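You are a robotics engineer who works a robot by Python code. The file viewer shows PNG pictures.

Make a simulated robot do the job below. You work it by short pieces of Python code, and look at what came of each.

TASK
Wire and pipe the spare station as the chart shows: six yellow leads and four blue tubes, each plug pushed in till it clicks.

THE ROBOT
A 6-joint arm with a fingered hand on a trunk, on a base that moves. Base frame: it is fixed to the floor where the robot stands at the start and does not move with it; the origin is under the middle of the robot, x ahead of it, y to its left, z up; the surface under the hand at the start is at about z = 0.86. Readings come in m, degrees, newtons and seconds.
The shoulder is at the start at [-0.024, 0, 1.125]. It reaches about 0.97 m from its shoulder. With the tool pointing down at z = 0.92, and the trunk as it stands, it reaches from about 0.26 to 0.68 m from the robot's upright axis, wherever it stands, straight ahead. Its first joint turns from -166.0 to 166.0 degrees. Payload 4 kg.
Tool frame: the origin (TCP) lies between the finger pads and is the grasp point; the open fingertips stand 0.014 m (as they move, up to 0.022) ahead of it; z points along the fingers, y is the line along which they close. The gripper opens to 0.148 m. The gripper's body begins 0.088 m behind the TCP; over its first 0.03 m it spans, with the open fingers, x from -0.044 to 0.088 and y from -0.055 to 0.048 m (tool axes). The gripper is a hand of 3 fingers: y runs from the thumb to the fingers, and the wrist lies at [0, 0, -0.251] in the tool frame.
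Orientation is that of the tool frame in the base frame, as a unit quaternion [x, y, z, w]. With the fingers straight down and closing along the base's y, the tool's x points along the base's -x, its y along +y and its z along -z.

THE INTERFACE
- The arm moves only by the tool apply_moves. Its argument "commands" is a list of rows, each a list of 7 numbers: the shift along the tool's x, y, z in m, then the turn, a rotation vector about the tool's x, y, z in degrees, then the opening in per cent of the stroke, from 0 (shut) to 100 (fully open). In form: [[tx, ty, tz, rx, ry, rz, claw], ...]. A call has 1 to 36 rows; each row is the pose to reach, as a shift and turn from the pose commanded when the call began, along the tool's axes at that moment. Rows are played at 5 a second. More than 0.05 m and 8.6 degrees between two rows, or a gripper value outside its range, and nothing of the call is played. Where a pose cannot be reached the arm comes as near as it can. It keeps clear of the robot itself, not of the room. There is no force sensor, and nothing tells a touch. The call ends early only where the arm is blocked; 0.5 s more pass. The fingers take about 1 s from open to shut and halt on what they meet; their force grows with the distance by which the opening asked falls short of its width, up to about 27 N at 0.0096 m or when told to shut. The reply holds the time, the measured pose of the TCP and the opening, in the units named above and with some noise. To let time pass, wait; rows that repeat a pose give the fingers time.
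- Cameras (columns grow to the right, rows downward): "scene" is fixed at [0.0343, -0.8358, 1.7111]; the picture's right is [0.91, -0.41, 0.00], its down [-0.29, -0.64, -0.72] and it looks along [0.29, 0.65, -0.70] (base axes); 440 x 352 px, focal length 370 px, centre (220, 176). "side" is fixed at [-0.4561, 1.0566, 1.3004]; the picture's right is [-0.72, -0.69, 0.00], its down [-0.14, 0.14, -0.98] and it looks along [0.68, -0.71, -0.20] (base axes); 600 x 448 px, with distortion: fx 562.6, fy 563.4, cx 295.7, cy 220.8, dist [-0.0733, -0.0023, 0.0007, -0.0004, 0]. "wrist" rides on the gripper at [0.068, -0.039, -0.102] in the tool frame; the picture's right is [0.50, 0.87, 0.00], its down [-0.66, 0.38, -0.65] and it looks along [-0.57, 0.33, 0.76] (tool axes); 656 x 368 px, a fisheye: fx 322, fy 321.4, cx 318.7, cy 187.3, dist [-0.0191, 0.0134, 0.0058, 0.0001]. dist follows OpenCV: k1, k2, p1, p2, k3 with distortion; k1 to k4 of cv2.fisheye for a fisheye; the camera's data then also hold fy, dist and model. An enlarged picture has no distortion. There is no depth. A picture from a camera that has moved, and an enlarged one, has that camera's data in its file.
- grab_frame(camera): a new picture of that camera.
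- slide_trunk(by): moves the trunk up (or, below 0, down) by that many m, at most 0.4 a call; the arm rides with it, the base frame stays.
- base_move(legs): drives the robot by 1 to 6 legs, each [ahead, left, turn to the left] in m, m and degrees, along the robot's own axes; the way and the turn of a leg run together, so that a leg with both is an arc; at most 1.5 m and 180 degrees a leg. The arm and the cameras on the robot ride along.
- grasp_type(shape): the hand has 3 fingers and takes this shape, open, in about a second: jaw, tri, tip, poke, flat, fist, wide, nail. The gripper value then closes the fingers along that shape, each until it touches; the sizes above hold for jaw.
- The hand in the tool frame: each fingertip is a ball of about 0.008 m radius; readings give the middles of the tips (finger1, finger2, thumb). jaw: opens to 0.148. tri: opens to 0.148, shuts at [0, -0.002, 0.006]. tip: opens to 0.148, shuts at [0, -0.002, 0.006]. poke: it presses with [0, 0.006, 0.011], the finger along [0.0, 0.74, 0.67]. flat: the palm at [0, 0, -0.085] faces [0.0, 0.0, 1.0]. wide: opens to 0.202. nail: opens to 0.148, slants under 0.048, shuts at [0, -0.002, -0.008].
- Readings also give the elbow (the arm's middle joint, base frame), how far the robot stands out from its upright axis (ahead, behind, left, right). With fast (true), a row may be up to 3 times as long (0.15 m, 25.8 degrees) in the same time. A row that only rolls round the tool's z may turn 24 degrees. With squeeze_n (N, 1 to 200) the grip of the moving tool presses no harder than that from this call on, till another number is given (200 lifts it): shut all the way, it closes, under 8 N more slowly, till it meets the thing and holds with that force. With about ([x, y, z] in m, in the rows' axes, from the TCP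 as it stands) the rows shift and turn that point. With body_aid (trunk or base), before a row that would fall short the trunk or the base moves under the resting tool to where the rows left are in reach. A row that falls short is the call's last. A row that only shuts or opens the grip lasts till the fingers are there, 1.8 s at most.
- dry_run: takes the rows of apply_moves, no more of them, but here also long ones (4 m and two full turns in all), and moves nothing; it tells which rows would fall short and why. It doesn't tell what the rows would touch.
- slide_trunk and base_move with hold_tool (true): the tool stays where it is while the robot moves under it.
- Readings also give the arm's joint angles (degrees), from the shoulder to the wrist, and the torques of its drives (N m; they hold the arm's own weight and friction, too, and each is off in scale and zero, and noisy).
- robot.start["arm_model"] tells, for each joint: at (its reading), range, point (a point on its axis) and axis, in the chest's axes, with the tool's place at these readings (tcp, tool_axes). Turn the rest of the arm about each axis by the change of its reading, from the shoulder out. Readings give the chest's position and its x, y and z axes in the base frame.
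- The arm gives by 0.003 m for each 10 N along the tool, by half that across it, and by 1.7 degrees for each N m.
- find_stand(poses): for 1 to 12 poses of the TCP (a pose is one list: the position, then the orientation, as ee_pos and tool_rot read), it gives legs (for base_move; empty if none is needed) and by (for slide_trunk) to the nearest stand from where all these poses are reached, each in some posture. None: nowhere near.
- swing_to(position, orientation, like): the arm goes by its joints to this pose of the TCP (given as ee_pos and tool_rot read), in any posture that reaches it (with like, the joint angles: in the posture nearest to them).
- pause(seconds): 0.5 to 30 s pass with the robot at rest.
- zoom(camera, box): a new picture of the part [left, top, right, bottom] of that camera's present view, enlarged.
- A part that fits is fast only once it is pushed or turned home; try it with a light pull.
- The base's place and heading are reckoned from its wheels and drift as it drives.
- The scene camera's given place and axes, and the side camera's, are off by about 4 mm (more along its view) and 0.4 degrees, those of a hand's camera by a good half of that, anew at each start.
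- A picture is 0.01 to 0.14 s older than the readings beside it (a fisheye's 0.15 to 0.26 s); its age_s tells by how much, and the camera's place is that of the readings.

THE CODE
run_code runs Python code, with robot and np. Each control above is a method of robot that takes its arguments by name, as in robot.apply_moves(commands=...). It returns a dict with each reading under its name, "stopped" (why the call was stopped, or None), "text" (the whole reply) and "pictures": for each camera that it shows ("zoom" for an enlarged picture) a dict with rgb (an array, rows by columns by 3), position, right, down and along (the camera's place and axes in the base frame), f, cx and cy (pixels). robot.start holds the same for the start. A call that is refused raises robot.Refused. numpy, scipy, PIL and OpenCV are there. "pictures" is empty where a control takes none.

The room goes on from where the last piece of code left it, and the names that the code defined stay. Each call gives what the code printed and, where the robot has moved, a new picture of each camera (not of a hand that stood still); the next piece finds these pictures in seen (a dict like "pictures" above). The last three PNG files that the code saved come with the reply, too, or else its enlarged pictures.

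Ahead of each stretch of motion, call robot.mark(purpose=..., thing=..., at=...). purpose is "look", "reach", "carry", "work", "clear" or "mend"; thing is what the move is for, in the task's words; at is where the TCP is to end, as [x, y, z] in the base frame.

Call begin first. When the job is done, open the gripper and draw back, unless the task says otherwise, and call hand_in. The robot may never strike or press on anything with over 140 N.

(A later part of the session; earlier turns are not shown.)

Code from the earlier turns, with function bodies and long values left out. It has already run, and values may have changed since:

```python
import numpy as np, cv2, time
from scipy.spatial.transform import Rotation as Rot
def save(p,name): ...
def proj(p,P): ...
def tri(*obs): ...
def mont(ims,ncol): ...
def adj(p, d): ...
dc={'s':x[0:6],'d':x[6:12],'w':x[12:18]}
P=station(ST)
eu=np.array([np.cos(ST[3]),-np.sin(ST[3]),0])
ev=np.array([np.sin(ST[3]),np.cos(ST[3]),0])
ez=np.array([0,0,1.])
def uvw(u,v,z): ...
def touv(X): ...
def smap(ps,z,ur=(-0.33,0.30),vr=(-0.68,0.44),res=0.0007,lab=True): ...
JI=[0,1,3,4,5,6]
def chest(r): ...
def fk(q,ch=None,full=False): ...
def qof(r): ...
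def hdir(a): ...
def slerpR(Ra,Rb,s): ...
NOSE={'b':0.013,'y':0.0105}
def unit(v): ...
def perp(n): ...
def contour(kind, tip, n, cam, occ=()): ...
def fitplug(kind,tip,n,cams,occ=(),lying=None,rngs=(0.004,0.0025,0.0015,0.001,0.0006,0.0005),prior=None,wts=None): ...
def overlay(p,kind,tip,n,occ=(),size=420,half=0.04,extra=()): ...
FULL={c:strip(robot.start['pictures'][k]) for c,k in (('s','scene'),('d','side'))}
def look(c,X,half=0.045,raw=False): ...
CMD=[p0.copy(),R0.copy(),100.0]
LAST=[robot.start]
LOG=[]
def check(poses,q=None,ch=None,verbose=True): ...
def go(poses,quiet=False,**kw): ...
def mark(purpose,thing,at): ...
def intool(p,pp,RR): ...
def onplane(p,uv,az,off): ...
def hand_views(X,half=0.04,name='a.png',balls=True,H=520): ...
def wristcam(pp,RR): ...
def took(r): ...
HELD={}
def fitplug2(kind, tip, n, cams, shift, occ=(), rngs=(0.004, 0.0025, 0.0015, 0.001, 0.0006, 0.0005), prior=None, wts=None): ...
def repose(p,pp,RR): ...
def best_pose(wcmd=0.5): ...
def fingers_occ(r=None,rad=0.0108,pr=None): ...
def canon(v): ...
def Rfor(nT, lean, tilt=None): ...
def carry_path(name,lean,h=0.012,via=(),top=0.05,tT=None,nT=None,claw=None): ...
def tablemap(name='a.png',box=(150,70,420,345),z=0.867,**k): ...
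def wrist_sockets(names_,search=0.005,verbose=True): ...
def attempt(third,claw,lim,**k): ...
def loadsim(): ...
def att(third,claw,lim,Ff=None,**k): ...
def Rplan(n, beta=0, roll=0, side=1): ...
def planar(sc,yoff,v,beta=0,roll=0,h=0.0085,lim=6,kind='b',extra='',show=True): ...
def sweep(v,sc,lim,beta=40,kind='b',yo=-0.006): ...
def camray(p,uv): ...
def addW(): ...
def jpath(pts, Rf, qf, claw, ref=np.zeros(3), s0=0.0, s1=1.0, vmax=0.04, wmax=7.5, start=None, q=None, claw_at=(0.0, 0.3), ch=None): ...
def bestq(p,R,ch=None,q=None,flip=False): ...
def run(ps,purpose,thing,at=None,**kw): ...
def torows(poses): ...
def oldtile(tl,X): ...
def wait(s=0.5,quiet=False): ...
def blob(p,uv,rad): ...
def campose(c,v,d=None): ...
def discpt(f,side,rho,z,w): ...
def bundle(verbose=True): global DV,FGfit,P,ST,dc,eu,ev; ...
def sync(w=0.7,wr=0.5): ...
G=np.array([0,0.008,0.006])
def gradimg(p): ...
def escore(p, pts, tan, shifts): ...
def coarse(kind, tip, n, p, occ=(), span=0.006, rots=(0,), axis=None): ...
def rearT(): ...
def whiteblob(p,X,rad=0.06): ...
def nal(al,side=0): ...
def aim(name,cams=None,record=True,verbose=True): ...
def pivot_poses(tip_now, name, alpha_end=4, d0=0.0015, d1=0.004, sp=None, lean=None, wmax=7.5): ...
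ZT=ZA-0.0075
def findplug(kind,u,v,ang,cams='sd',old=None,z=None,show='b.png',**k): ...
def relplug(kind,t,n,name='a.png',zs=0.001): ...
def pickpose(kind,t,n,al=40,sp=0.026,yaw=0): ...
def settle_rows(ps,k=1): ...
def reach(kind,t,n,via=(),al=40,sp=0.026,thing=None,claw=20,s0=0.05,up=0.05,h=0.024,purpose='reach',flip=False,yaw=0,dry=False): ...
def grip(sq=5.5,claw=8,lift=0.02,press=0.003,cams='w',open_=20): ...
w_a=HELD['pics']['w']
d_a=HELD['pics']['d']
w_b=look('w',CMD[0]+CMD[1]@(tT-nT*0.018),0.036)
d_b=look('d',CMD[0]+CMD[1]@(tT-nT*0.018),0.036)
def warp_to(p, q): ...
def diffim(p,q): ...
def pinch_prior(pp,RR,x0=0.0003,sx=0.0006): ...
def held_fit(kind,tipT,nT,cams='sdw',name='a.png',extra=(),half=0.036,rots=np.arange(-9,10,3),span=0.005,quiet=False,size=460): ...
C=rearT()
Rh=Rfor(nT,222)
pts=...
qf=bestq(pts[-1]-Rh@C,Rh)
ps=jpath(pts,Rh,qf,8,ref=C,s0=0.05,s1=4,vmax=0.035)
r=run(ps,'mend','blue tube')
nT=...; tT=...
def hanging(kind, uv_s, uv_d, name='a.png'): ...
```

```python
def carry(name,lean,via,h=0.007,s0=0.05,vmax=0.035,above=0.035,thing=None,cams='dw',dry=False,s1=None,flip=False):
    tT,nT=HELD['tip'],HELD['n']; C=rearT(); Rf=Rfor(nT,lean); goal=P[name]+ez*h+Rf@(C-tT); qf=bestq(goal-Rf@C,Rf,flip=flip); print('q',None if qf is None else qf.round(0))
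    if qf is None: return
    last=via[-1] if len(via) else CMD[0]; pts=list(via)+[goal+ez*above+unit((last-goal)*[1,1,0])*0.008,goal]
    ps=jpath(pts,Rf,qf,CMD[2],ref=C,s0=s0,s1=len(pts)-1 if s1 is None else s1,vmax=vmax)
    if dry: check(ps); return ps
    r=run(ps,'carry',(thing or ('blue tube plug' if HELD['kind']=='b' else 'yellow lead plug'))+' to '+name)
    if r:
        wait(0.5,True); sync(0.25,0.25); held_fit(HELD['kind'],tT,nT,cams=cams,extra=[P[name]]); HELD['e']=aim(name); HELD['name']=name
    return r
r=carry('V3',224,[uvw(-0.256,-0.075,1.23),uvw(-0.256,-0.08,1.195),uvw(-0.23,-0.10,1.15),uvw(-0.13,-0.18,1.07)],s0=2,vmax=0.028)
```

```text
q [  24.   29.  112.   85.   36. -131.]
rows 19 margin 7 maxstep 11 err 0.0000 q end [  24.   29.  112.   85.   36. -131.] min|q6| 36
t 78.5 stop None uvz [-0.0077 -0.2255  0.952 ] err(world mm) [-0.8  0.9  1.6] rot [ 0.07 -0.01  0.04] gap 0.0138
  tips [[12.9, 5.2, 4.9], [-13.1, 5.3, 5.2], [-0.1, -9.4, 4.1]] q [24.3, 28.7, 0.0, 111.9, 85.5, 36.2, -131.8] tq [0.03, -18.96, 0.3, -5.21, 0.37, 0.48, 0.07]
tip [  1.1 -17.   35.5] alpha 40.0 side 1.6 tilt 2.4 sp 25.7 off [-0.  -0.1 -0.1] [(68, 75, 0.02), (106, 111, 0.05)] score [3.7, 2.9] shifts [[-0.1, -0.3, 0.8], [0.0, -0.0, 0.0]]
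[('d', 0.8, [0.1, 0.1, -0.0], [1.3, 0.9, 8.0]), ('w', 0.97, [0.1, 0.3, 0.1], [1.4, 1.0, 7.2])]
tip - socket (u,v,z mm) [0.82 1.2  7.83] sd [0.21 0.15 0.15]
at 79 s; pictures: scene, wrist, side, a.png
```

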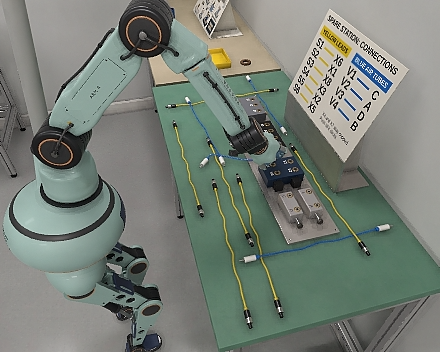

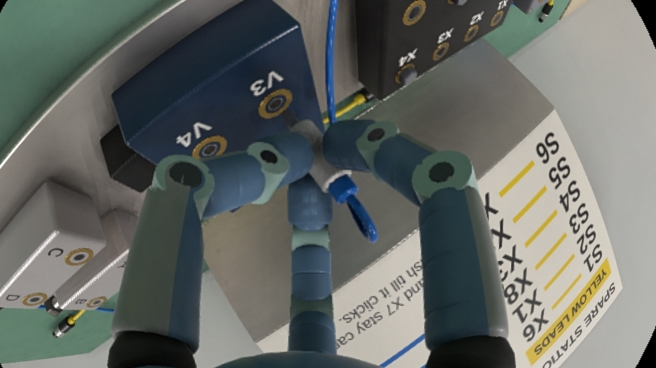

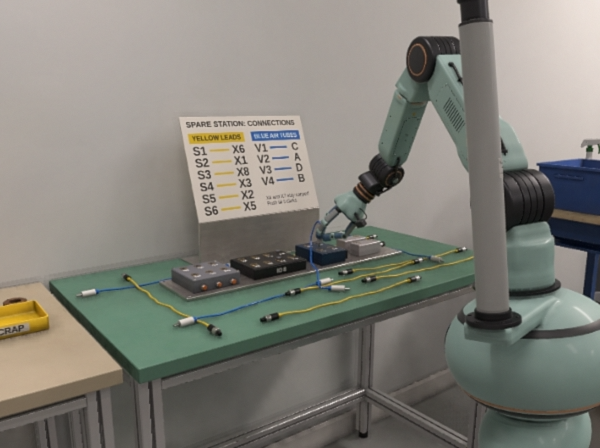

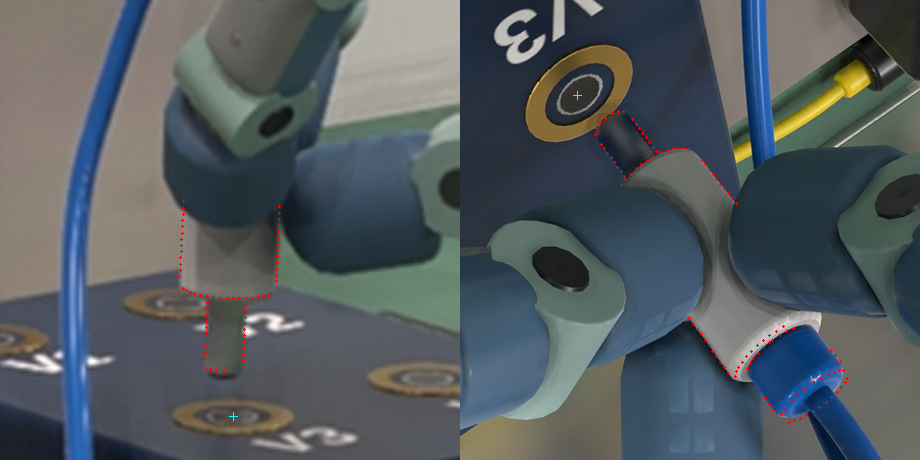

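```python
INS={}
def lineup():
    tT,nT=HELD['tip'],HELD['n']; S0=CMD[0]+CMD[1]@tT-HELD['e']; nw=HELD['nw']
    Rc=Rot.from_rotvec(np.cross(nw,-ez)).as_matrix()@CMD[1]; INS.update(S0=S0,R=Rc,tip=tT.copy(),n=nT.copy(),name=HELD['name'])
def at_depth(d,claw=None): return (INS['S0']-ez*d-INS['R']@INS['tip'],INS['R'],CMD[2] if claw is None else claw)
def seated(kind,name,depth_guess,cams='dw',fn='a.png',half=0.036):
    # depth of a plug that stands in a socket, from its outline; cameras are tied to the socket by the map
    pp,RR=best_pose(0.6); occ=fingers_occ(pr=(pp,RR)); tip=P[name]-ez*depth_guess; ims=[]; out=[]
    for c in cams:
        p=look(c,P[name]+ez*0.012,half); p=repose(p,pp,RR) if c=='w' else p
        ds=np.arange(-0.002,NOSE[kind]+0.0021,0.00025); sc_=[]
        for d in ds:
            pts,tan=contour(kind,P[name]-ez*d,-ez,p,occ); m=pts[:,2]>P[name][2]+0.0002
            g=np.array([[0,0]],float) if c!='w' else np.stack(np.meshgrid([-4,0,4],[-4,0,4]),-1).reshape(-1,2).astype(float)
            sc_.append(escore(p,pts[m],tan[m],g).max() if m.sum()>5 else 0)
        d=ds[int(np.argmax(sc_))]; out.append((c,round(d*1000,2),round(float(max(sc_)),1),round(float(np.median(sc_)),1))); ims.append(overlay(p,kind,P[name]-ez*d,-ez,occ,size=460,half=half*0.8,extra=[P[name]]))
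    print('depth',out)
    if fn: save(mont(ims,len(ims)),fn)
    return out
lineup()
r=run([at_depth(d) for d in (-0.004,-0.002,-0.0005,0.001,0.003,0.005,0.005)],'work','blue tube plug into V3')
o=seated('b','V3',0.005); tT2,nT2=held_fit('b',INS['tip'],INS['n'],cams='dw',name='b.png',extra=[P['V3']])
```

```text
rows 7 margin 37 maxstep 6 err 0.0000 q end [  23.   30.  110.   82.   35. -128.] min|q6| 35
t 80.9 stop None uvz [-0.0065 -0.2271  0.9409] err(world mm) [-0.1 -0.5  2.4] rot [-0.17  0.02  0.09] gap 0.0142
  tips [[13.3, 6.4, 5.0], [-13.0, 5.3, 4.6], [0.1, -9.0, 3.7]] q [23.6, 29.8, 0.0, 110.6, 81.8, 34.6, -127.8] tq [0.26, -16.75, 0.08, -3.96, 0.17, 0.27, 0.04]
depth [('d', np.float64(2.75), 4.6, 2.4), ('w', np.float64(4.0), 3.7, 1.9)]
tip [  1.4 -16.1  35. ] alpha 39.3 side 1.9 tilt 0.7 sp 24.7 off [ 0.1 -0.2 -0.2] [(72, 75, 0.06), (107, 118, 0.05)] score [3.4, 3.8] shifts [[-0.2, -0.8, 1.6], [0.0, -0.0, -0.0]]
at 81 s; pictures: scene, wrist, side, a.png, b.png
```

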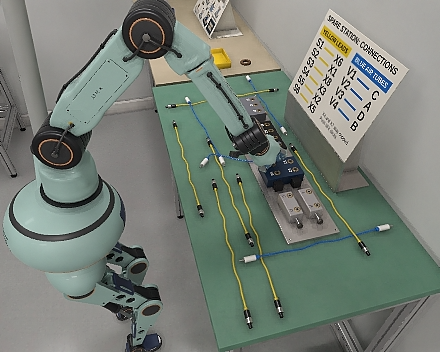

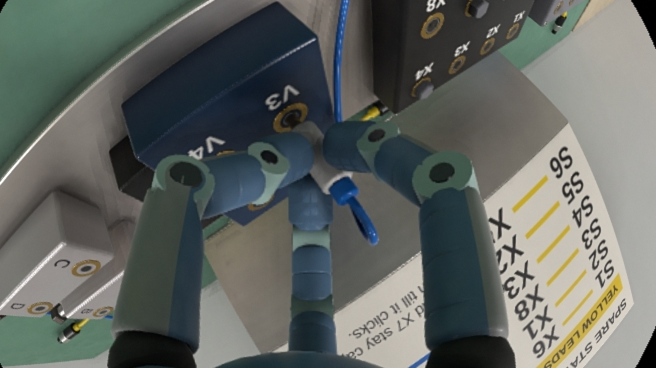

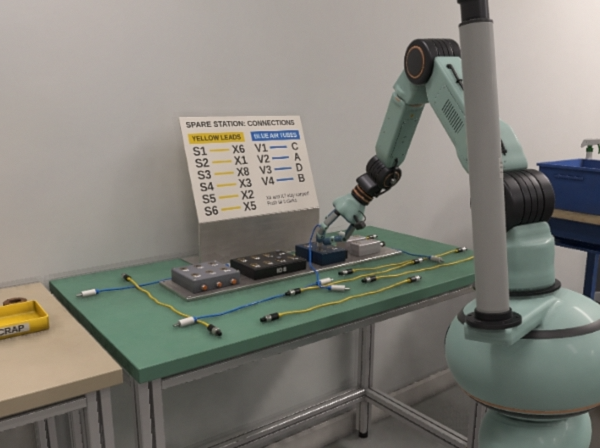

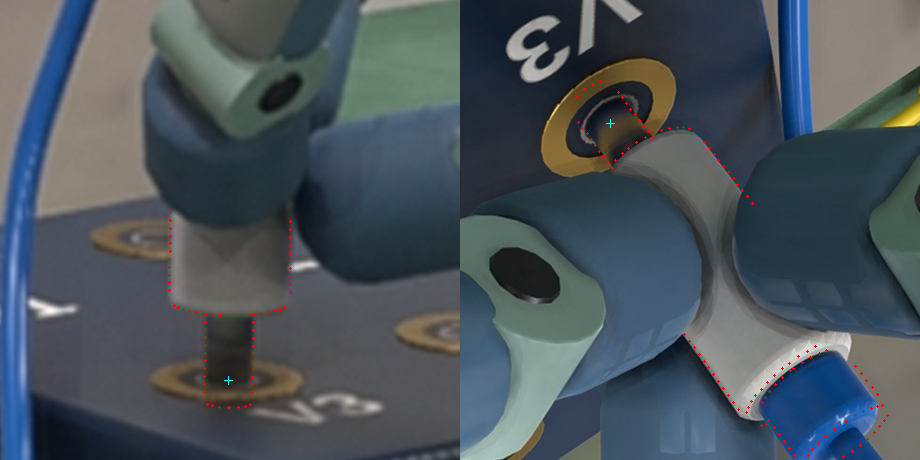

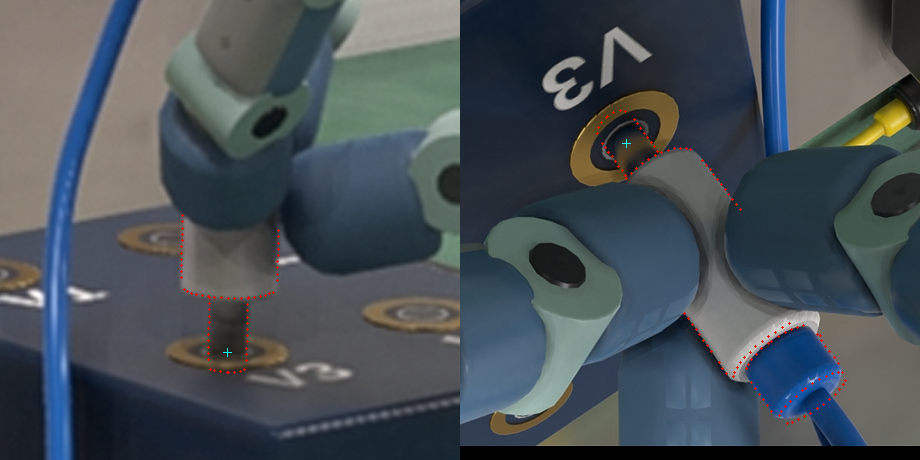

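```python
def force_z(r,ref):
    # vertical force on the tool from the change of joint torques
    q=qof(r); p,R,a,pt=fk(q,chest(r),True); J=np.cross(a,p-pt); dt=np.array(r['joint torques'])[JI]-np.array(ref['joint torques'])[JI]
    w=1/np.array([0.5,0.6,0.35,0.15,0.12,0.08]); F=np.linalg.lstsq(np.r_[J*w[:,None],np.eye(3)/15],np.r_[-dt*w,0,0,0],rcond=None)[0]; return F.round(1)
REF=LOG[-2]; print(force_z(LAST[0],REF))
r=run([at_depth(d) for d in (0.0065,0.008,0.008)],'work','blue tube plug into V3'); print(force_z(r,REF))
o=seated('b','V3',0.005); tT2,nT2=held_fit('b',tT2,nT2,cams='dw',name=None)
```

```text
[ 0.3 -0.2  3.2]
rows 3 margin 37 maxstep 0 err 0.0000 q end [  23.   30.  110.   82.   35. -128.] min|q6| 35
t 81.9 stop None uvz [-0.0085 -0.2274  0.9368] err(world mm) [-2.2 -0.5  1.3] rot [-0.17  0.02  0.09] gap 0.0144
  tips [[13.3, 5.0, 4.0], [-13.2, 5.3, 4.9], [0.1, -9.0, 3.7]] q [23.7, 30.1, 0.0, 110.8, 82.4, 34.6, -128.7] tq [0.23, -16.16, 0.63, -4.05, 0.03, 0.11, 0.04]
[-0.2 -0.   4.4]
depth [('d', np.float64(3.5), 4.7, 2.6), ('w', np.float64(4.5), 3.4, 1.7)]
tip [  1.5 -14.4  33.9] alpha 39.4 side 2.6 tilt 1.1 sp 22.8 off [-0.1  0.3  0.3] [(65, 72, 0.01), (113, 117, 0.15)] score [3.5, 4.0] shifts [[-0.2, -0.9, 2.4], [0.0, -0.0, -0.0]]
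at 82 s; pictures: scene, wrist, side, a.png
```

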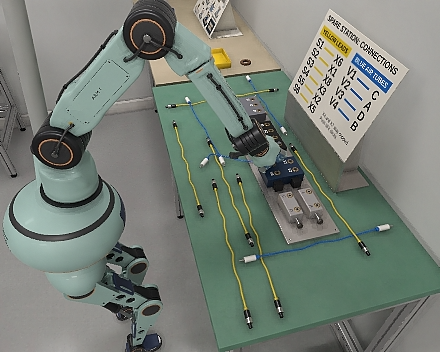

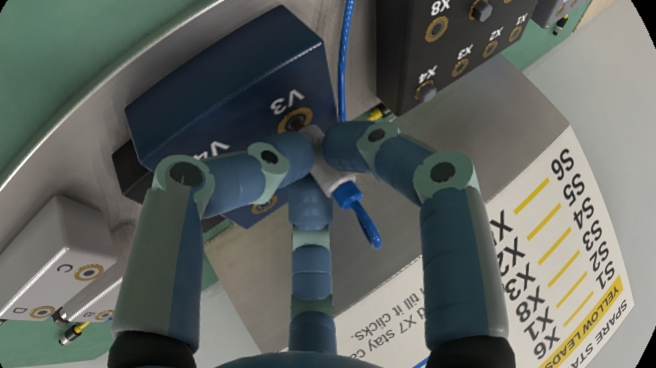

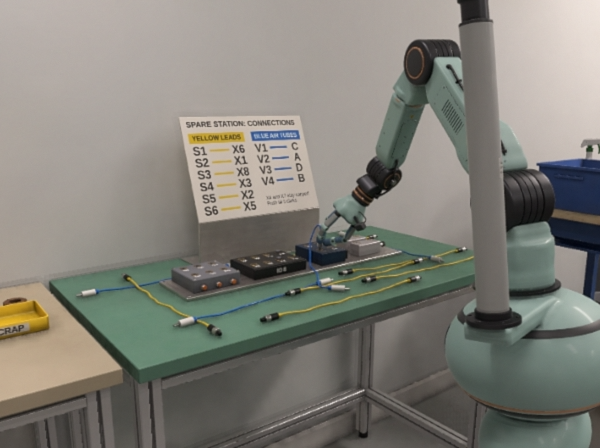

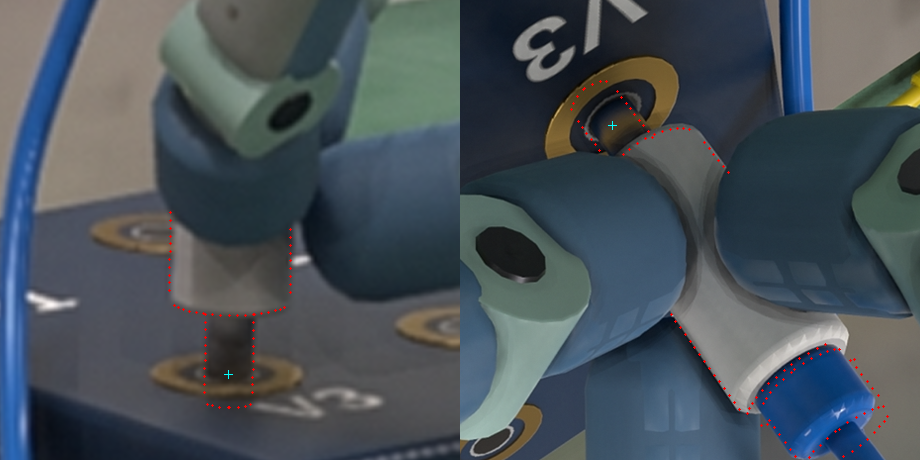

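```python
def Rvert(lean):
    y=-hdir(lean); z=-ez; return np.stack([np.cross(y,z),y,z],1)
def leanof(R): d=-R[:,1]; return np.degrees(np.arctan2(d@ev,d@eu))
def regrip_rows(kind,depth,lean=None,H=0.026,cl=17,N=8):
    S0=INS['S0']; R0_=CMD[1]; lean=leanof(R0_) if lean is None else lean; RE=Rvert(lean); zf=S0[2]+NOSE[kind]-depth
    # where the socket's axis crosses the fingertips' plane now
    o=R0_.T@(S0-CMD[0]); d=R0_.T@ez; g0=o+d*(0.005-o[2])/d[2]; h0=(CMD[0]+R0_@g0)[2]
    rows=[(CMD[0]+ez*0.0005,R0_,cl)]
    for k in range(1,N+1):
        s=k/N; s2=min(1,s*2.5); Rk=slerpR(R0_,RE,0.6*s+0.4*s*s*(3-2*s)); al=np.arccos(-Rk[2,2])
        g=np.array([g0[0]*(1-s2),g0[1]*(1-s2)+s2*0.004*(al/0.7)**2,0.005]); X=np.array([S0[0],S0[1],h0+(zf+H-h0)*s2]); rows.append((X-Rk@g,Rk,cl))
    INS.update(Rv=RE,pv=rows[-1][0].copy(),d0=depth); print('g0',(g0*1000).round(1)); return rows
ps=regrip_rows('b',0.0035)
r=run(ps+[ps[-1]],'work','blue tube plug in V3'); 
o=seated('b','V3',0.004,cams='sdw',half=0.045)
```

```text
code63:11: RuntimeWarning: invalid value encountered in arccos
  s=k/N; s2=min(1,s*2.5); Rk=slerpR(R0_,RE,0.6*s+0.4*s*s*(3-2*s)); al=np.arccos(-Rk[2,2])
g0 [-0.   8.6  5. ]
numpy/linalg/_linalg.py:2431: RuntimeWarning: invalid value encountered in det
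  r = _umath_linalg.det(a, signature=signature)
Traceback (most recent call last):
  File "code63", line 15, in <module>
    r=run(ps+[ps[-1]],'work','blue tube plug in V3');
  File "code36", line 24, in run
    ok,qs,st=check(ps); txt=robot.dry_run(commands=torows(ps[:36]))['text'].split('\n')[0]
             ~~~~~^^^^
  File "code14", line 26, in check
    q2,e=ik(p,R,q,ch); step=max(step,np.abs(q2-q).max()); q=q2; mm=min(mm,margin(q)); bad=max(bad,e); qs.append(q)
         ~~^^^^^^^^^^
  File "code11", line 21, in ik
    pp,RR,a,pt=fk(q,ch,True); e=np.r_[p-pp,0.3*Rot.from_matrix(R@RR.T).as_rotvec()]
                                               ~~~~~~~~~~~~~~~^^^^^^^^
numpy.linalg.LinAlgError: SVD did not converge
at 82 s; pictures: none, as the robot has not moved
```

```python
def regrip_rows(kind,depth,lean=None,H=0.026,cl=17,N=8):
    S0=INS['S0']; R0_=CMD[1]; lean=leanof(R0_) if lean is None else lean; RE=Rvert(lean); zf=S0[2]+NOSE[kind]-depth
    o=R0_.T@(S0-CMD[0]); d=R0_.T@ez; g0=o+d*(0.005-o[2])/d[2]; h0=(CMD[0]+R0_@g0)[2]
    rows=[(CMD[0]+ez*0.0005,R0_,cl)]
    for k in range(1,N+1):
        s=k/N; s2=min(1,s*2.5); Rk=slerpR(R0_,RE,0.6*s+0.4*s*s*(3-2*s)); al=np.arccos(np.clip(-Rk[2,2],-1,1))
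        g=np.array([g0[0]*(1-s2),g0[1]*(1-s2)+s2*0.004*(al/0.7)**2,0.005]); X=np.array([S0[0],S0[1],h0+(zf+H-h0)*s2]); rows.append((X-Rk@g,Rk,cl))
    INS.update(Rv=RE,pv=rows[-1][0].copy(),d0=depth); print('g0',(g0*1000).round(1)); return rows
ps=regrip_rows('b',0.0035)
r=run(ps+[ps[-1]],'work','blue tube plug in V3'); 
o=seated('b','V3',0.004,cams='sdw',half=0.045)
```

```text
g0 [-0.   8.6  5. ]
rows 10 margin 37 maxstep 16 err 0.0000 q end [ 10.  37.  82.   2.  54. -45.] min|q6| 31
t 84.7 stop None uvz [-4.000e-04 -2.202e-01  9.462e-01] err(world mm) [-1.2 -0.1  0.4] rot [-0.05 -0.1   0.01] gap 0.026
  tips [[18.0, 11.0, 6.0], [-18.3, 10.2, 6.9], [0.4, -20.2, 6.3]] q [9.9, 36.4, 0.0, 82.1, 1.5, 54.0, -44.7] tq [0.05, -21.88, -0.57, -6.24, 0.08, -0.01, 0.07]
depth [('s', np.float64(1.75), 4.0, 3.0), ('d', np.float64(3.25), 2.0, 1.1), ('w', np.float64(-0.25), 2.8, 2.3)]
at 85 s; pictures: scene, wrist, side, a.png
```

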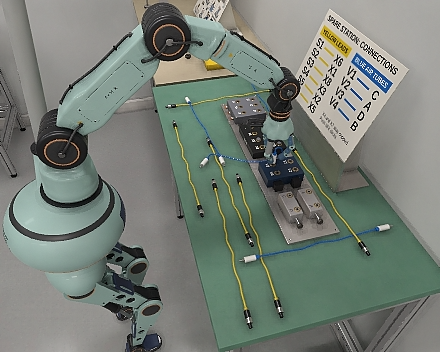

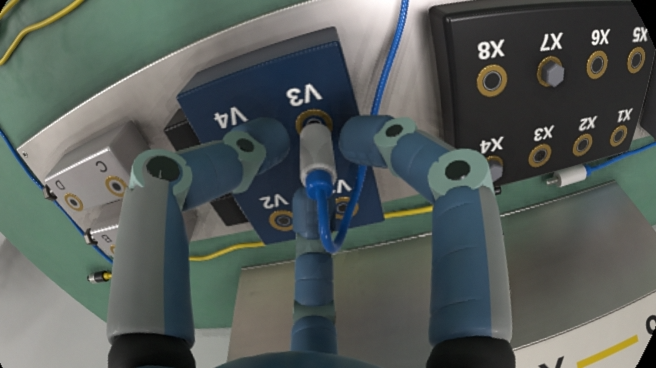

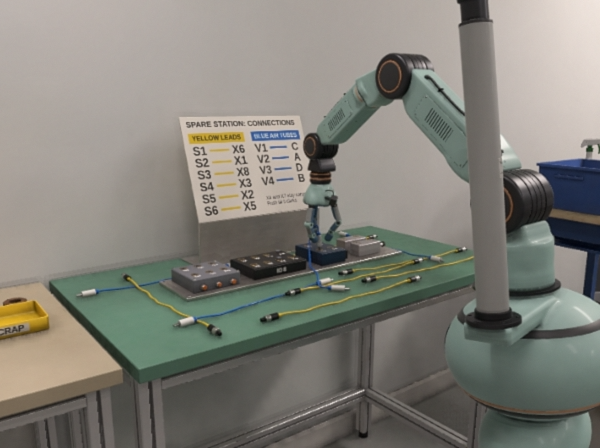

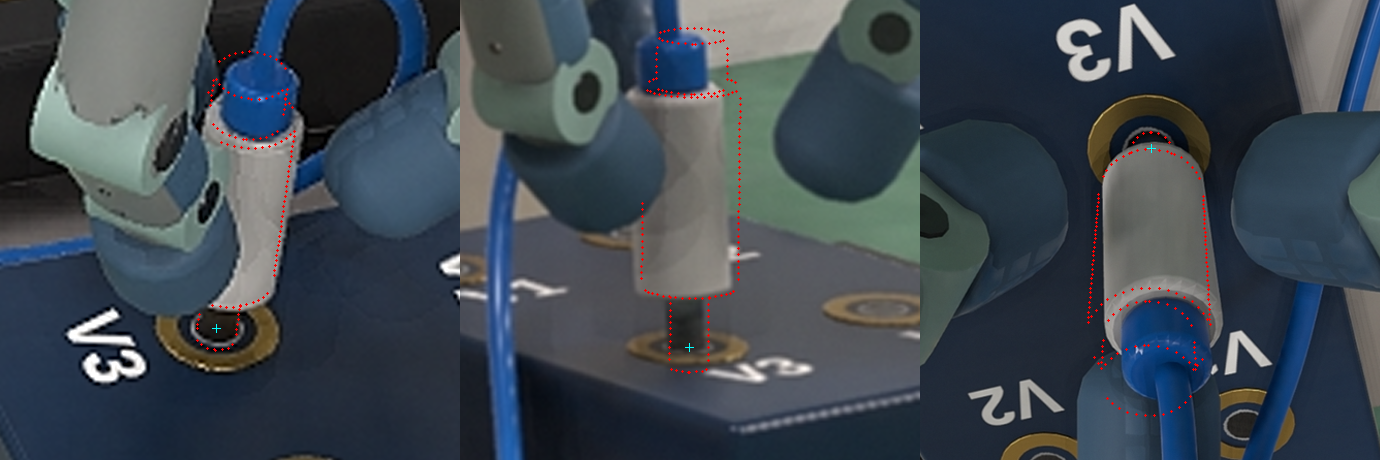

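```python
mark('work','blue tube plug in V3',CMD[0]); REF=LOG[-1]
r=go([(CMD[0],CMD[1],2)]*3,squeeze_n=20); print(force_z(r,REF))
o=seated('b','V3',0.004,cams='sdw',half=0.045)
```

```text
t 86.0 stop None uvz [-3.000e-04 -2.201e-01  9.458e-01] err(world mm) [-1.1  0.  -0. ] rot [-0.11 -0.2   0.01] gap 0.0124
  tips [[11.8, 6.7, 4.2], [-11.3, 6.2, 5.2], [-0.6, -11.1, 3.7]] q [9.9, 36.4, 0.0, 82.2, 1.6, 53.9, -44.8] tq [-0.03, -22.38, -0.02, -6.71, 0.01, 0.11, 0.03]
[ 0.4  0.1 -1.4]
depth [('s', np.float64(2.75), 4.3, 3.2), ('d', np.float64(2.5), 2.9, 1.3), ('w', np.float64(1.5), 3.3, 2.0)]
at 86 s; pictures: scene, wrist, side, a.png
```

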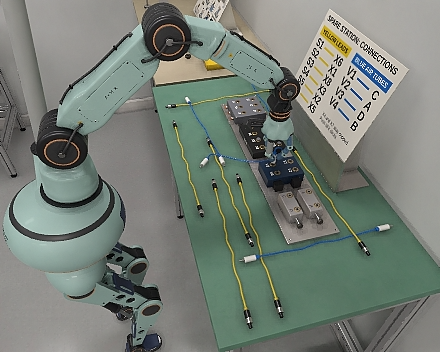

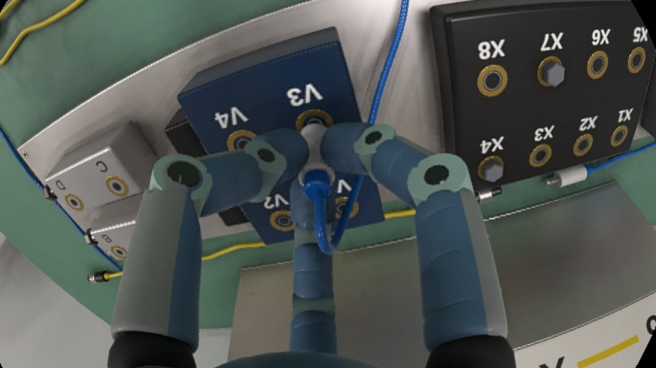

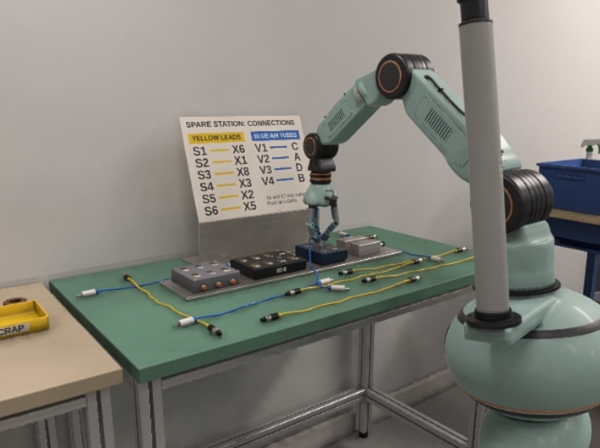

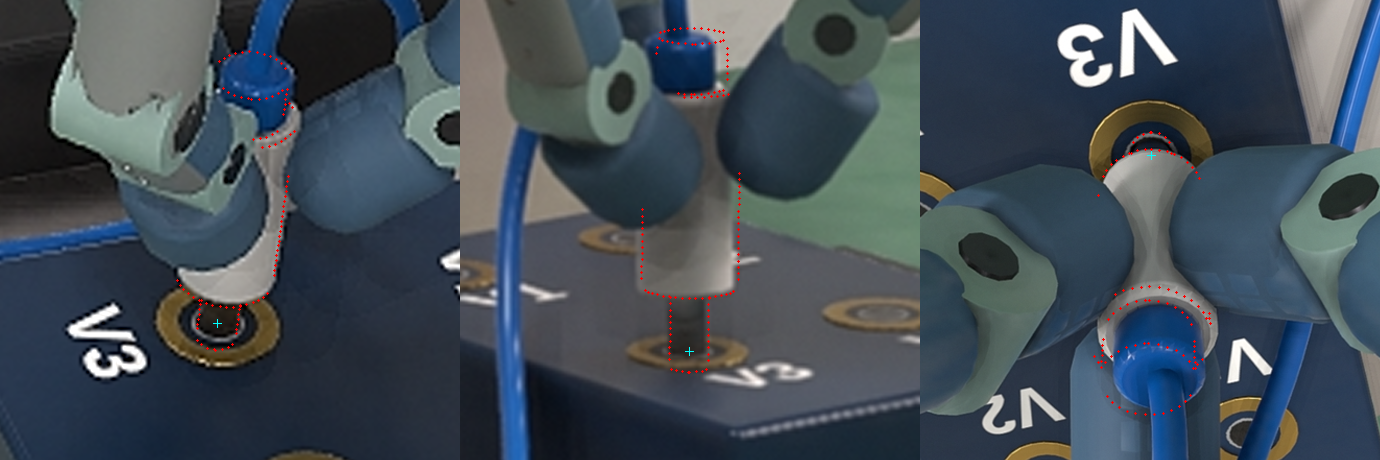

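```python
pv=CMD[0]-CMD[1][:,1]*0.0009; Rv=CMD[1]
mark('work','blue tube plug into V3',pv-ez*0.013)
r=go([(pv-ez*d,Rv,2) for d in (0.001,0.003,0.005,0.007,0.007)]); print(force_z(r,REF))
o=seated('b','V3',0.004,cams='sdw',half=0.045)
```

```text
t 87.1 stop None uvz [ 0.0011 -0.2211  0.9422] err(world mm) [ 0.8 -0.7  3.4] rot [-0.11 -0.2   0.01] gap 0.0125
  tips [[11.8, 6.7, 4.2], [-11.3, 6.2, 5.2], [-0.6, -11.1, 3.7]] q [10.0, 36.7, 0.0, 82.3, 1.7, 53.3, -45.0] tq [0.14, -18.52, 0.3, -4.99, -0.17, -0.02, 0.06]
[-0.   0.8  5.2]
depth [('s', np.float64(6.5), 3.9, 2.9), ('d', np.float64(6.25), 3.1, 1.4), ('w', np.float64(7.75), 4.1, 2.1)]
at 87 s; pictures: scene, wrist, side, a.png
```

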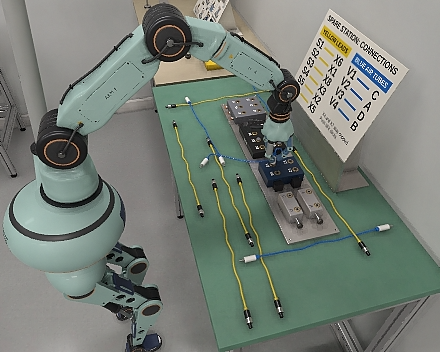

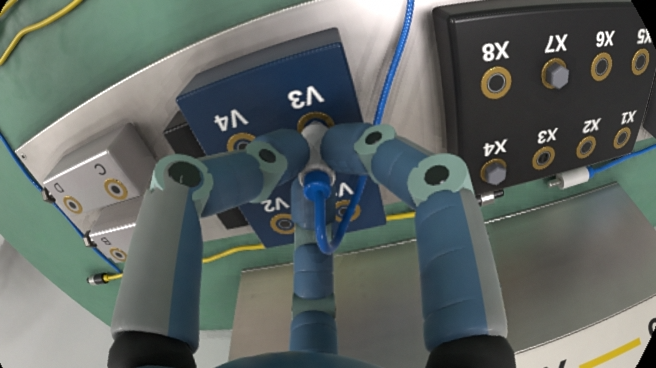

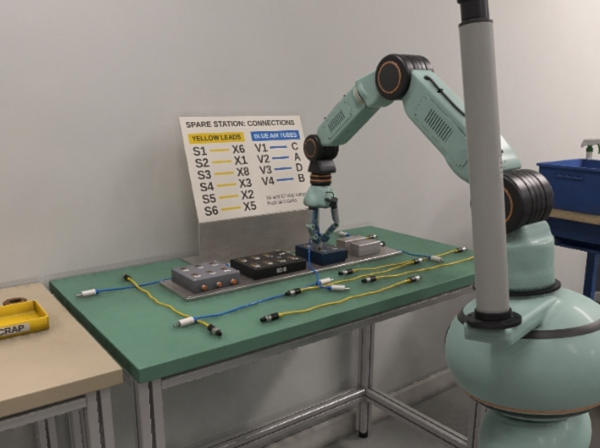

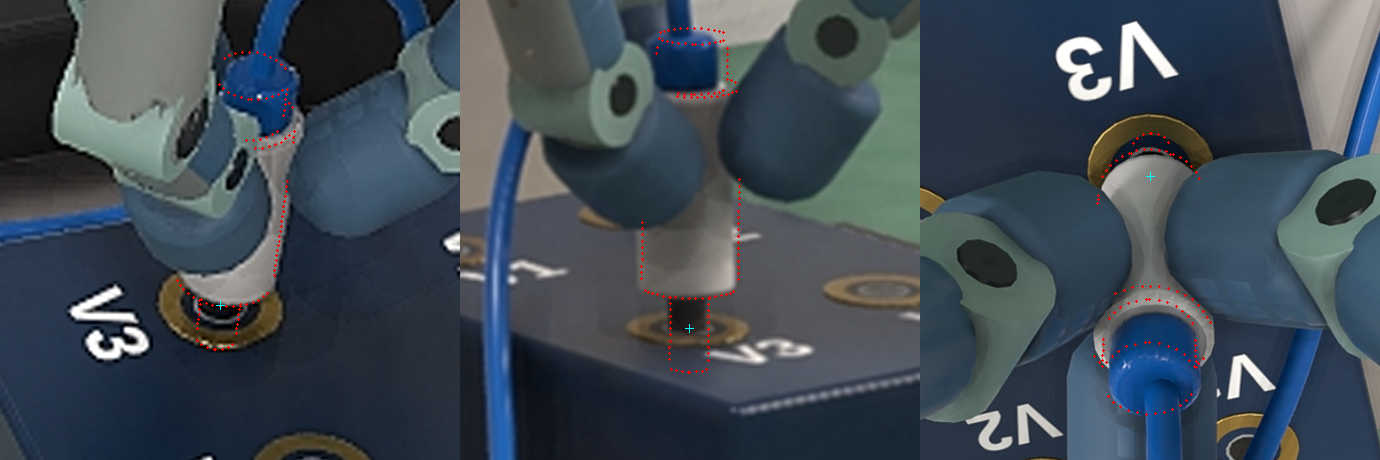

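```python
r=go([(pv-ez*d,Rv,2) for d in (0.009,0.011,0.013,0.015,0.015)]); print(force_z(r,REF))
o=seated('b','V3',0.004,cams='sdw',half=0.045)
```

```text
t 88.3 stop None uvz [ 1.000e-04 -2.214e-01  9.357e-01] err(world mm) [-0.2 -0.8  4.9] rot [-0.11 -0.2  -0.15] gap 0.0125
  tips [[11.8, 6.7, 4.2], [-11.3, 6.2, 5.2], [-0.6, -11.1, 3.7]] q [9.9, 37.2, 0.0, 82.5, 1.6, 52.6, -44.9] tq [-0.01, -15.41, 0.03, -3.18, -0.03, -0.33, 0.04]
[-1.2  0.6 11.6]
depth [('s', np.float64(12.25), 4.3, 2.4), ('d', np.float64(13.0), 3.3, 1.2), ('w', np.float64(15.0), 4.2, 1.1)]
at 88 s; pictures: scene, wrist, side, a.png
```

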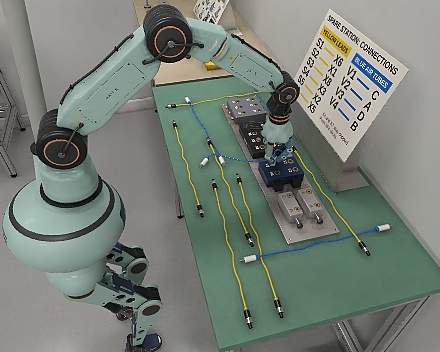

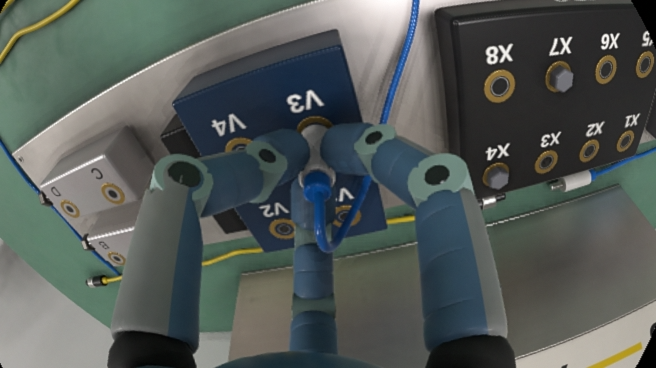

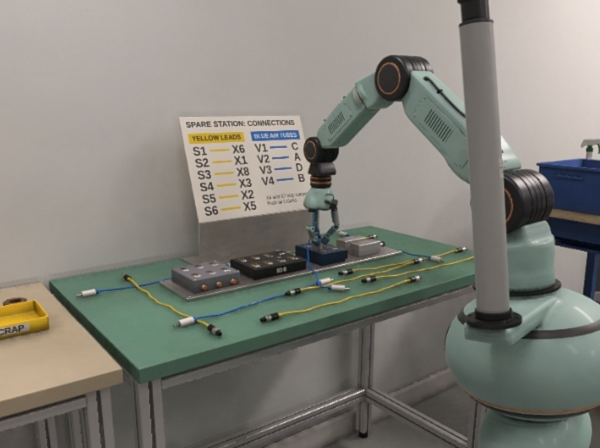

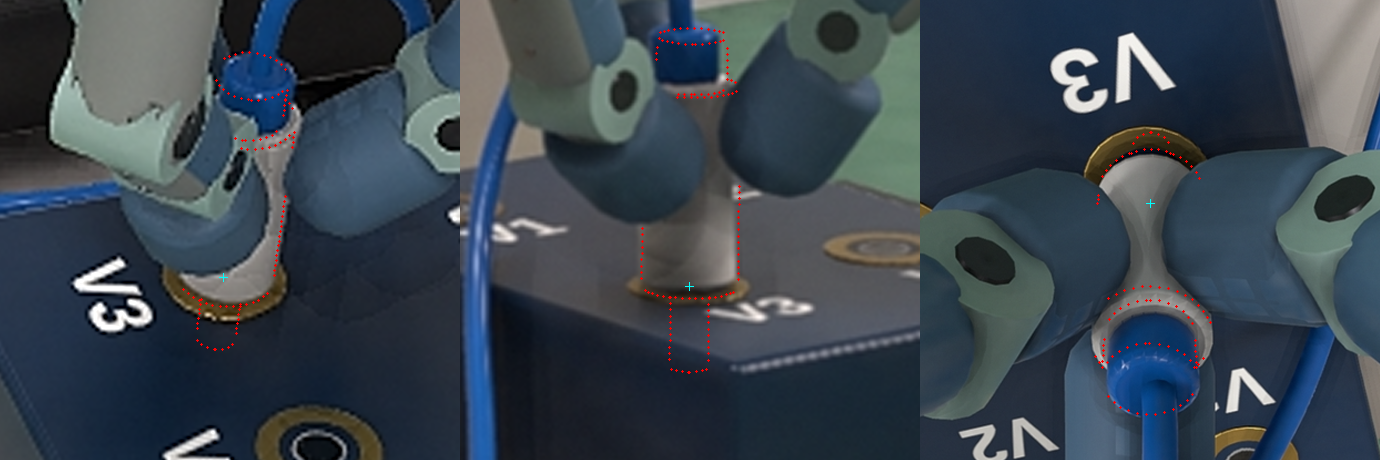

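```python
d_a=look('d',P['V3']+ez*0.012,0.036); s_a=look('s',P['V3']+ez*0.012,0.036)
r=go([(pv-ez*d,Rv,2) for d in (0.017,0.019,0.019)]); print(force_z(r,REF))
d_b=look('d',P['V3']+ez*0.012,0.036)
def crop(p,X,half=0.02,size=500):
    c=proj(p,X); mpp=np.linalg.norm(X-p['position'])/p['f']; k=size/(2*half/mpp)
    M=np.array([[k,0,size/2-k*c[0]],[0,k,size/2-k*c[1]]]); return cv2.warpAffine(p['rgb'],M,(size,size),flags=cv2.INTER_CUBIC)
X=P['V3']+ez*0.018
save(mont([crop(d_a,X,0.028),crop(d_b,X,0.028)],2),'a.png')
```

```text
t 89.0 stop None uvz [-3.000e-04 -2.211e-01  9.347e-01] err(world mm) [-0.6 -0.5  7.9] rot [-0.06 -0.36 -0.15] gap 0.0125
  tips [[11.8, 6.7, 4.2], [-11.3, 6.2, 5.2], [-0.6, -11.1, 3.7]] q [10.0, 37.3, 0.0, 82.6, 1.7, 52.3, -45.0] tq [-0.2, -14.1, -0.04, -2.47, 0.03, -0.23, 0.01]
[-0.9  0.2 13.6]
at 89 s; pictures: scene, wrist, side, a.png
```

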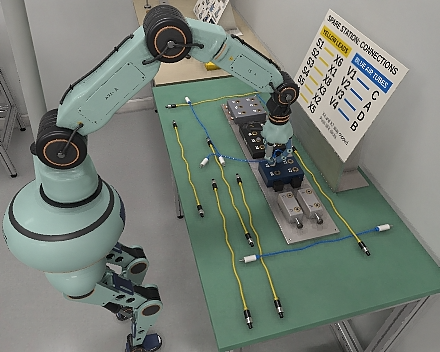

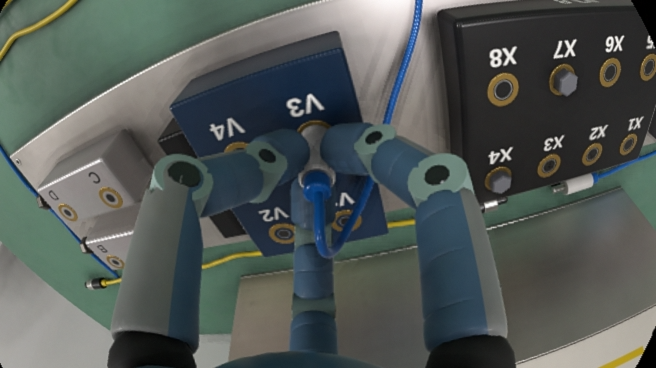

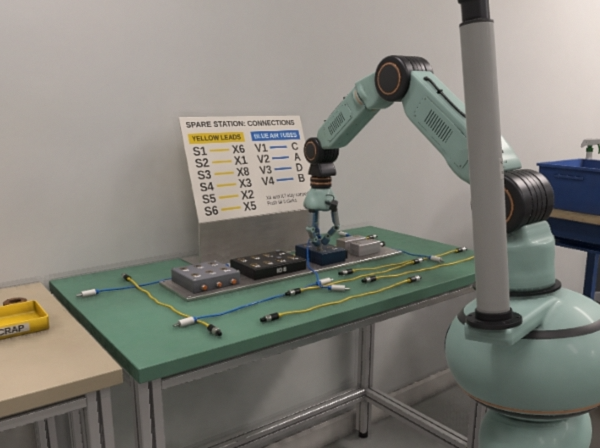

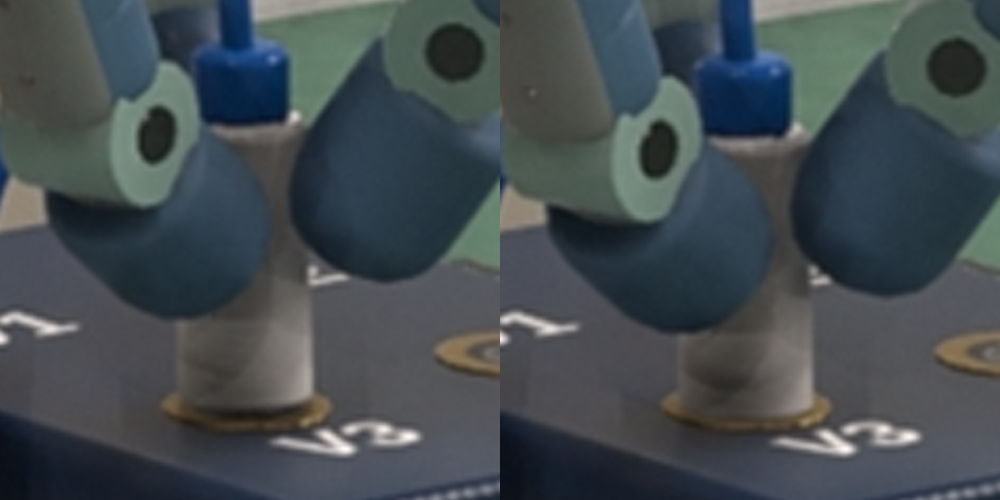

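```python
r=go([(pv-ez*d,Rv,2) for d in (0.021,0.021)]); print(force_z(r,REF)); d_c=look('d',P['V3']+ez*0.012,0.036)
r=go([(pv-ez*d,Rv,2) for d in (0.016,0.011,0.007,0.007)]); print(force_z(r,REF)); d_d=look('d',P['V3']+ez*0.012,0.036)
save(mont([crop(d_b,X,0.028),crop(d_c,X,0.028),crop(d_d,X,0.028)],3),'a.png')
```

```text
t 89.6 stop None uvz [-3.000e-04 -2.211e-01  9.344e-01] err(world mm) [-0.6 -0.5  9.6] rot [-0.07 -0.61 -0.15] gap 0.0128
  tips [[11.8, 6.7, 4.2], [-11.3, 6.2, 5.2], [-0.6, -11.1, 3.7]] q [10.0, 37.4, 0.0, 82.7, 1.7, 52.1, -45.0] tq [-0.27, -11.29, -0.11, -1.09, 0.0, -0.38, -0.01]
[-1.4  0.4 18.8]
t 90.7 stop None uvz [ 3.000e-04 -2.205e-01  9.355e-01] err(world mm) [ 0.1  0.  -3.3] rot [ 0.1  -0.05 -0.15] gap 0.0124
  tips [[11.8, 6.7, 4.2], [-11.3, 6.2, 5.2], [0.9, -11.1, 5.4]] q [9.9, 37.1, 0.0, 82.7, 1.6, 52.7, -44.9] tq [0.32, -26.07, -0.6, -8.87, 0.01, 0.1, 0.02]
[ 0.3  0.3 -8. ]
at 91 s; pictures: scene, wrist, side, a.png
```

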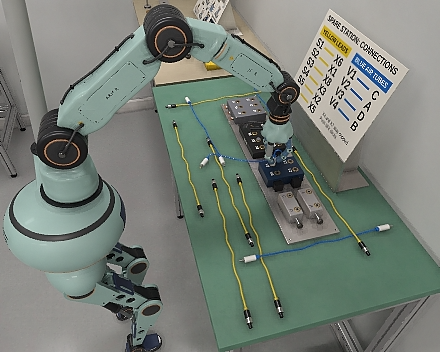

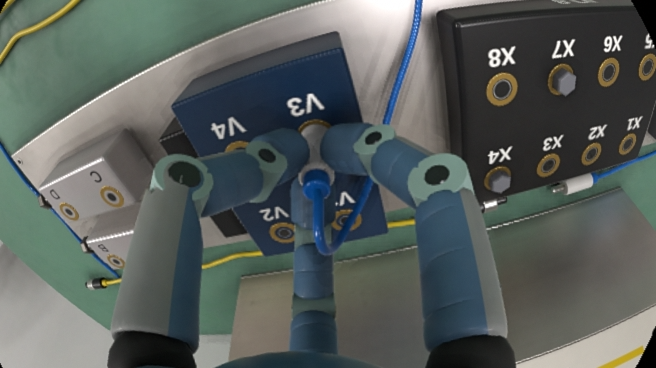

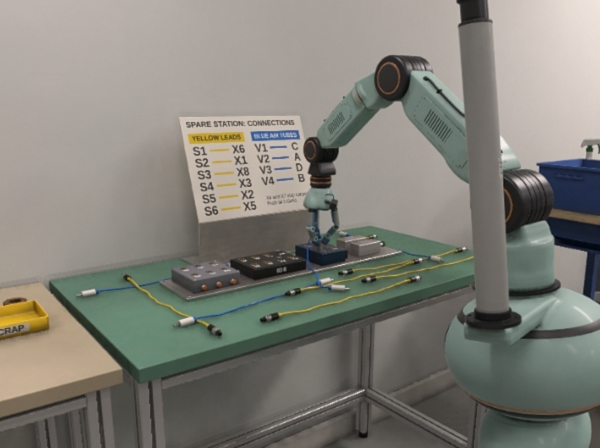

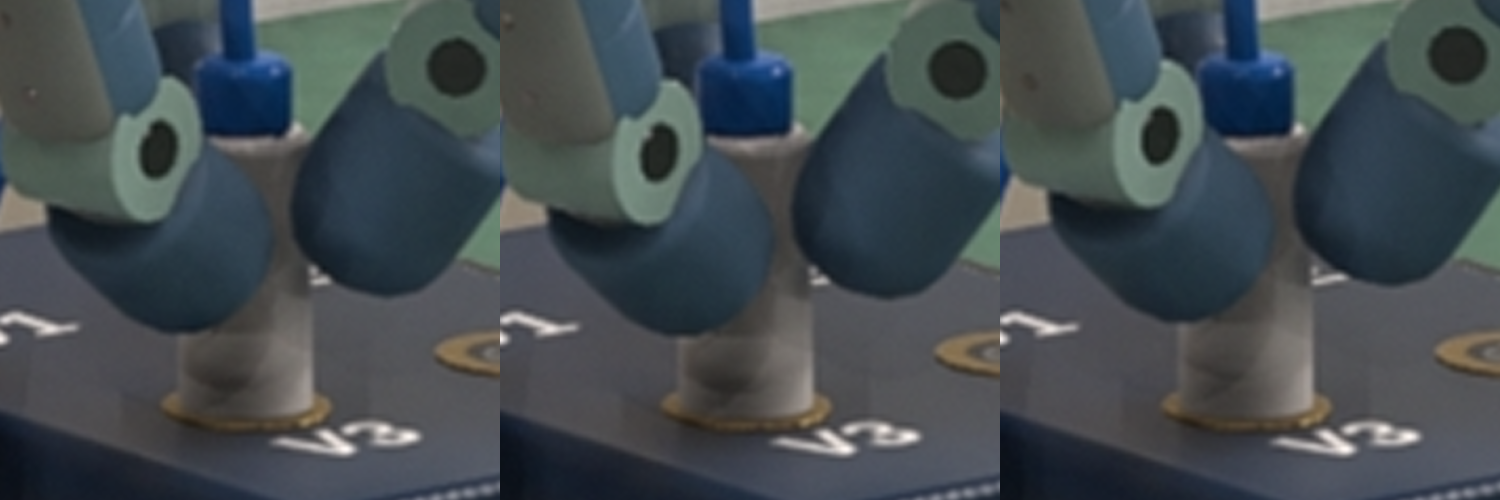

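```python
DONE={'V3':'b'}
sc2=tablemap(box=(150,110,330,260),ur=(-0.33,0.13),vr=(-0.5,0.25),res=0.0006)
```

```text
at 91 s; pictures: a.png
```

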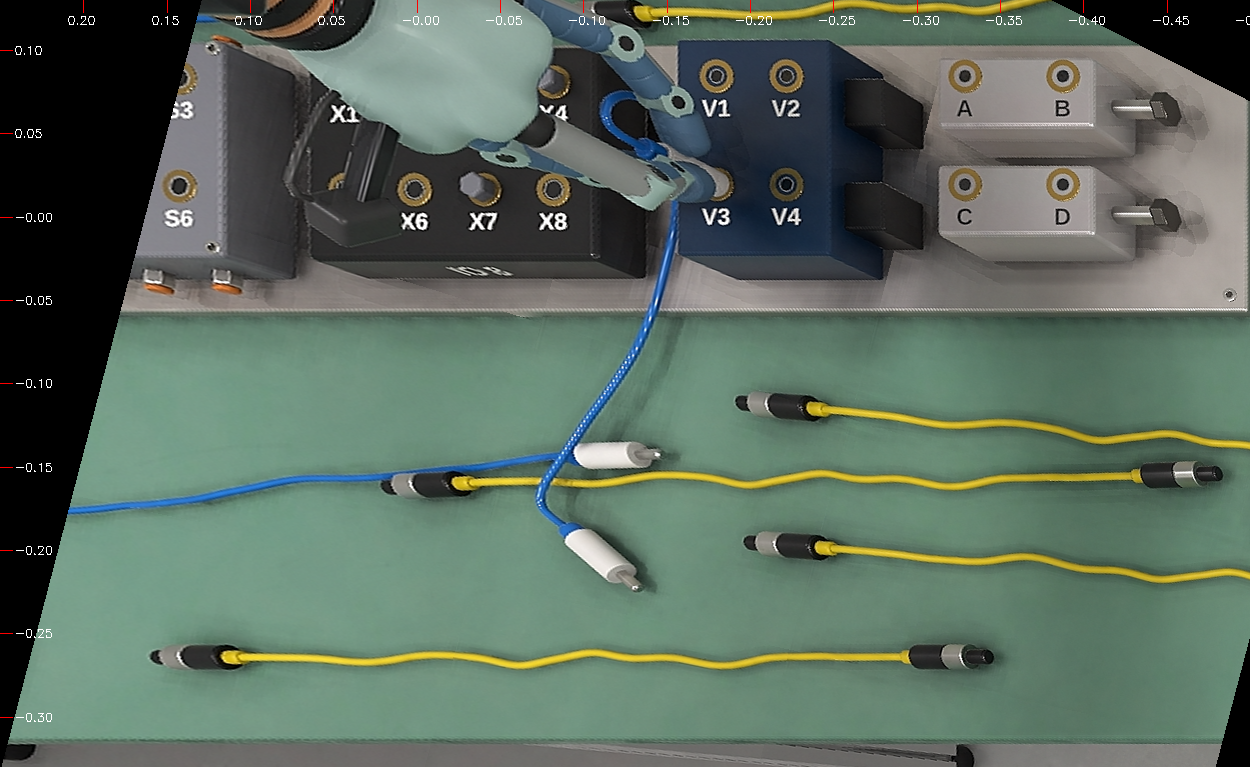

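```python
def finger_caps(r):
    out=[]
    for k,az in enumerate((30,150,-90)):
        e=np.array([np.cos(np.radians(az)),np.sin(np.radians(az)),0]); d=r-0.0228
        a=e*(r+0.0025)+[0,0,0.0055]
        b=e*(0.0385+d*0.72)+[0,0,-0.0084] if k<2 else e*(0.0337+d*0.72)+[0,0,-0.013]
        c=e*(0.051+d*0.33)+[0,0,-0.040] if k<2 else e*(0.052+d*0.33)+[0,0,-0.044]
        out+=[(a,b,0.0095),(b,c,0.0095),(c,e*0.036+[0,0,-0.095],0.0105)]
    return out
def hand_spheres(r,body=True):
    S_=[]
    for a,b,rad in finger_caps(r):
        for s in np.linspace(0,1,max(2,int(np.linalg.norm(b-a)/0.004))): S_.append(np.r_[a+(b-a)*s,rad])
    if body:
        for az in range(0,360,30): S_.append([0.034*np.cos(np.radians(az)),0.034*np.sin(np.radians(az)),-0.103,0.016])
        for z,rad in ((-0.125,0.04),(-0.16,0.033),(-0.2,0.04),(-0.251,0.06)): S_.append([0,0,z,rad])
        S_.append([0.073,-0.042,-0.110,0.021]); S_.append([0.05,-0.029,-0.112,0.008])
    return np.array(S_)
def footprint(tl,poses,centre,half=0.11,name='a.png',z=None):
    u0,v0,_=touv(centre); res=0.0004; ur=(u0-half,u0+half); vr=(v0-half,v0+half); ims=[]
    base=smap(tl,ZT+0.004 if z is None else z,ur,vr,res)
    for p,R,cl in poses:
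        im=base.copy(); Sx=hand_spheres(0.008+0.074*cl/100); X=p+Sx[:,:3]@R.T; U=touv(X); low=U[:,2]-Sx[:,3]-ZT
        for lev,col in ((0.045,(0,255,255)),(0.016,(255,160,0)),(0.0046,(255,0,0))):
            m=np.zeros(im.shape[:2],np.uint8)
            for (u,v,zz),rad,lo in zip(U,Sx[:,3],low):
                if lo<lev:
                    dz=max(zz-ZT-lev,0); cv2.circle(m,(int((vr[1]-v)/res),int((ur[1]-u)/res)),int(np.sqrt(rad**2-dz**2)/res),255,-1)
            cs,_=cv2.findContours(m,cv2.RETR_LIST,cv2.CHAIN_APPROX_NONE); cv2.drawContours(im,cs,-1,col,1)
        ims.append(im)
    save(mont(ims,len(ims)),name)
t,n,_=findplug('b',-0.223,-0.134,-128,show=None)
footprint(sc2,[pickpose('b',t,n,al,sp,yaw)[:2]+(cl,) for al,sp,yaw,cl in ((40,0.026,0,20),(45,0.025,0,17),(45,0.025,-12,17))],t-n*0.05)
```

```text
tip uv [-0.2228 -0.1333  0.8673] ang -131.8 pitch -1.9 [(165, 167, 0.01), (206, 206, 0.06)] score 4.7
at 91 s; pictures: a.png
```

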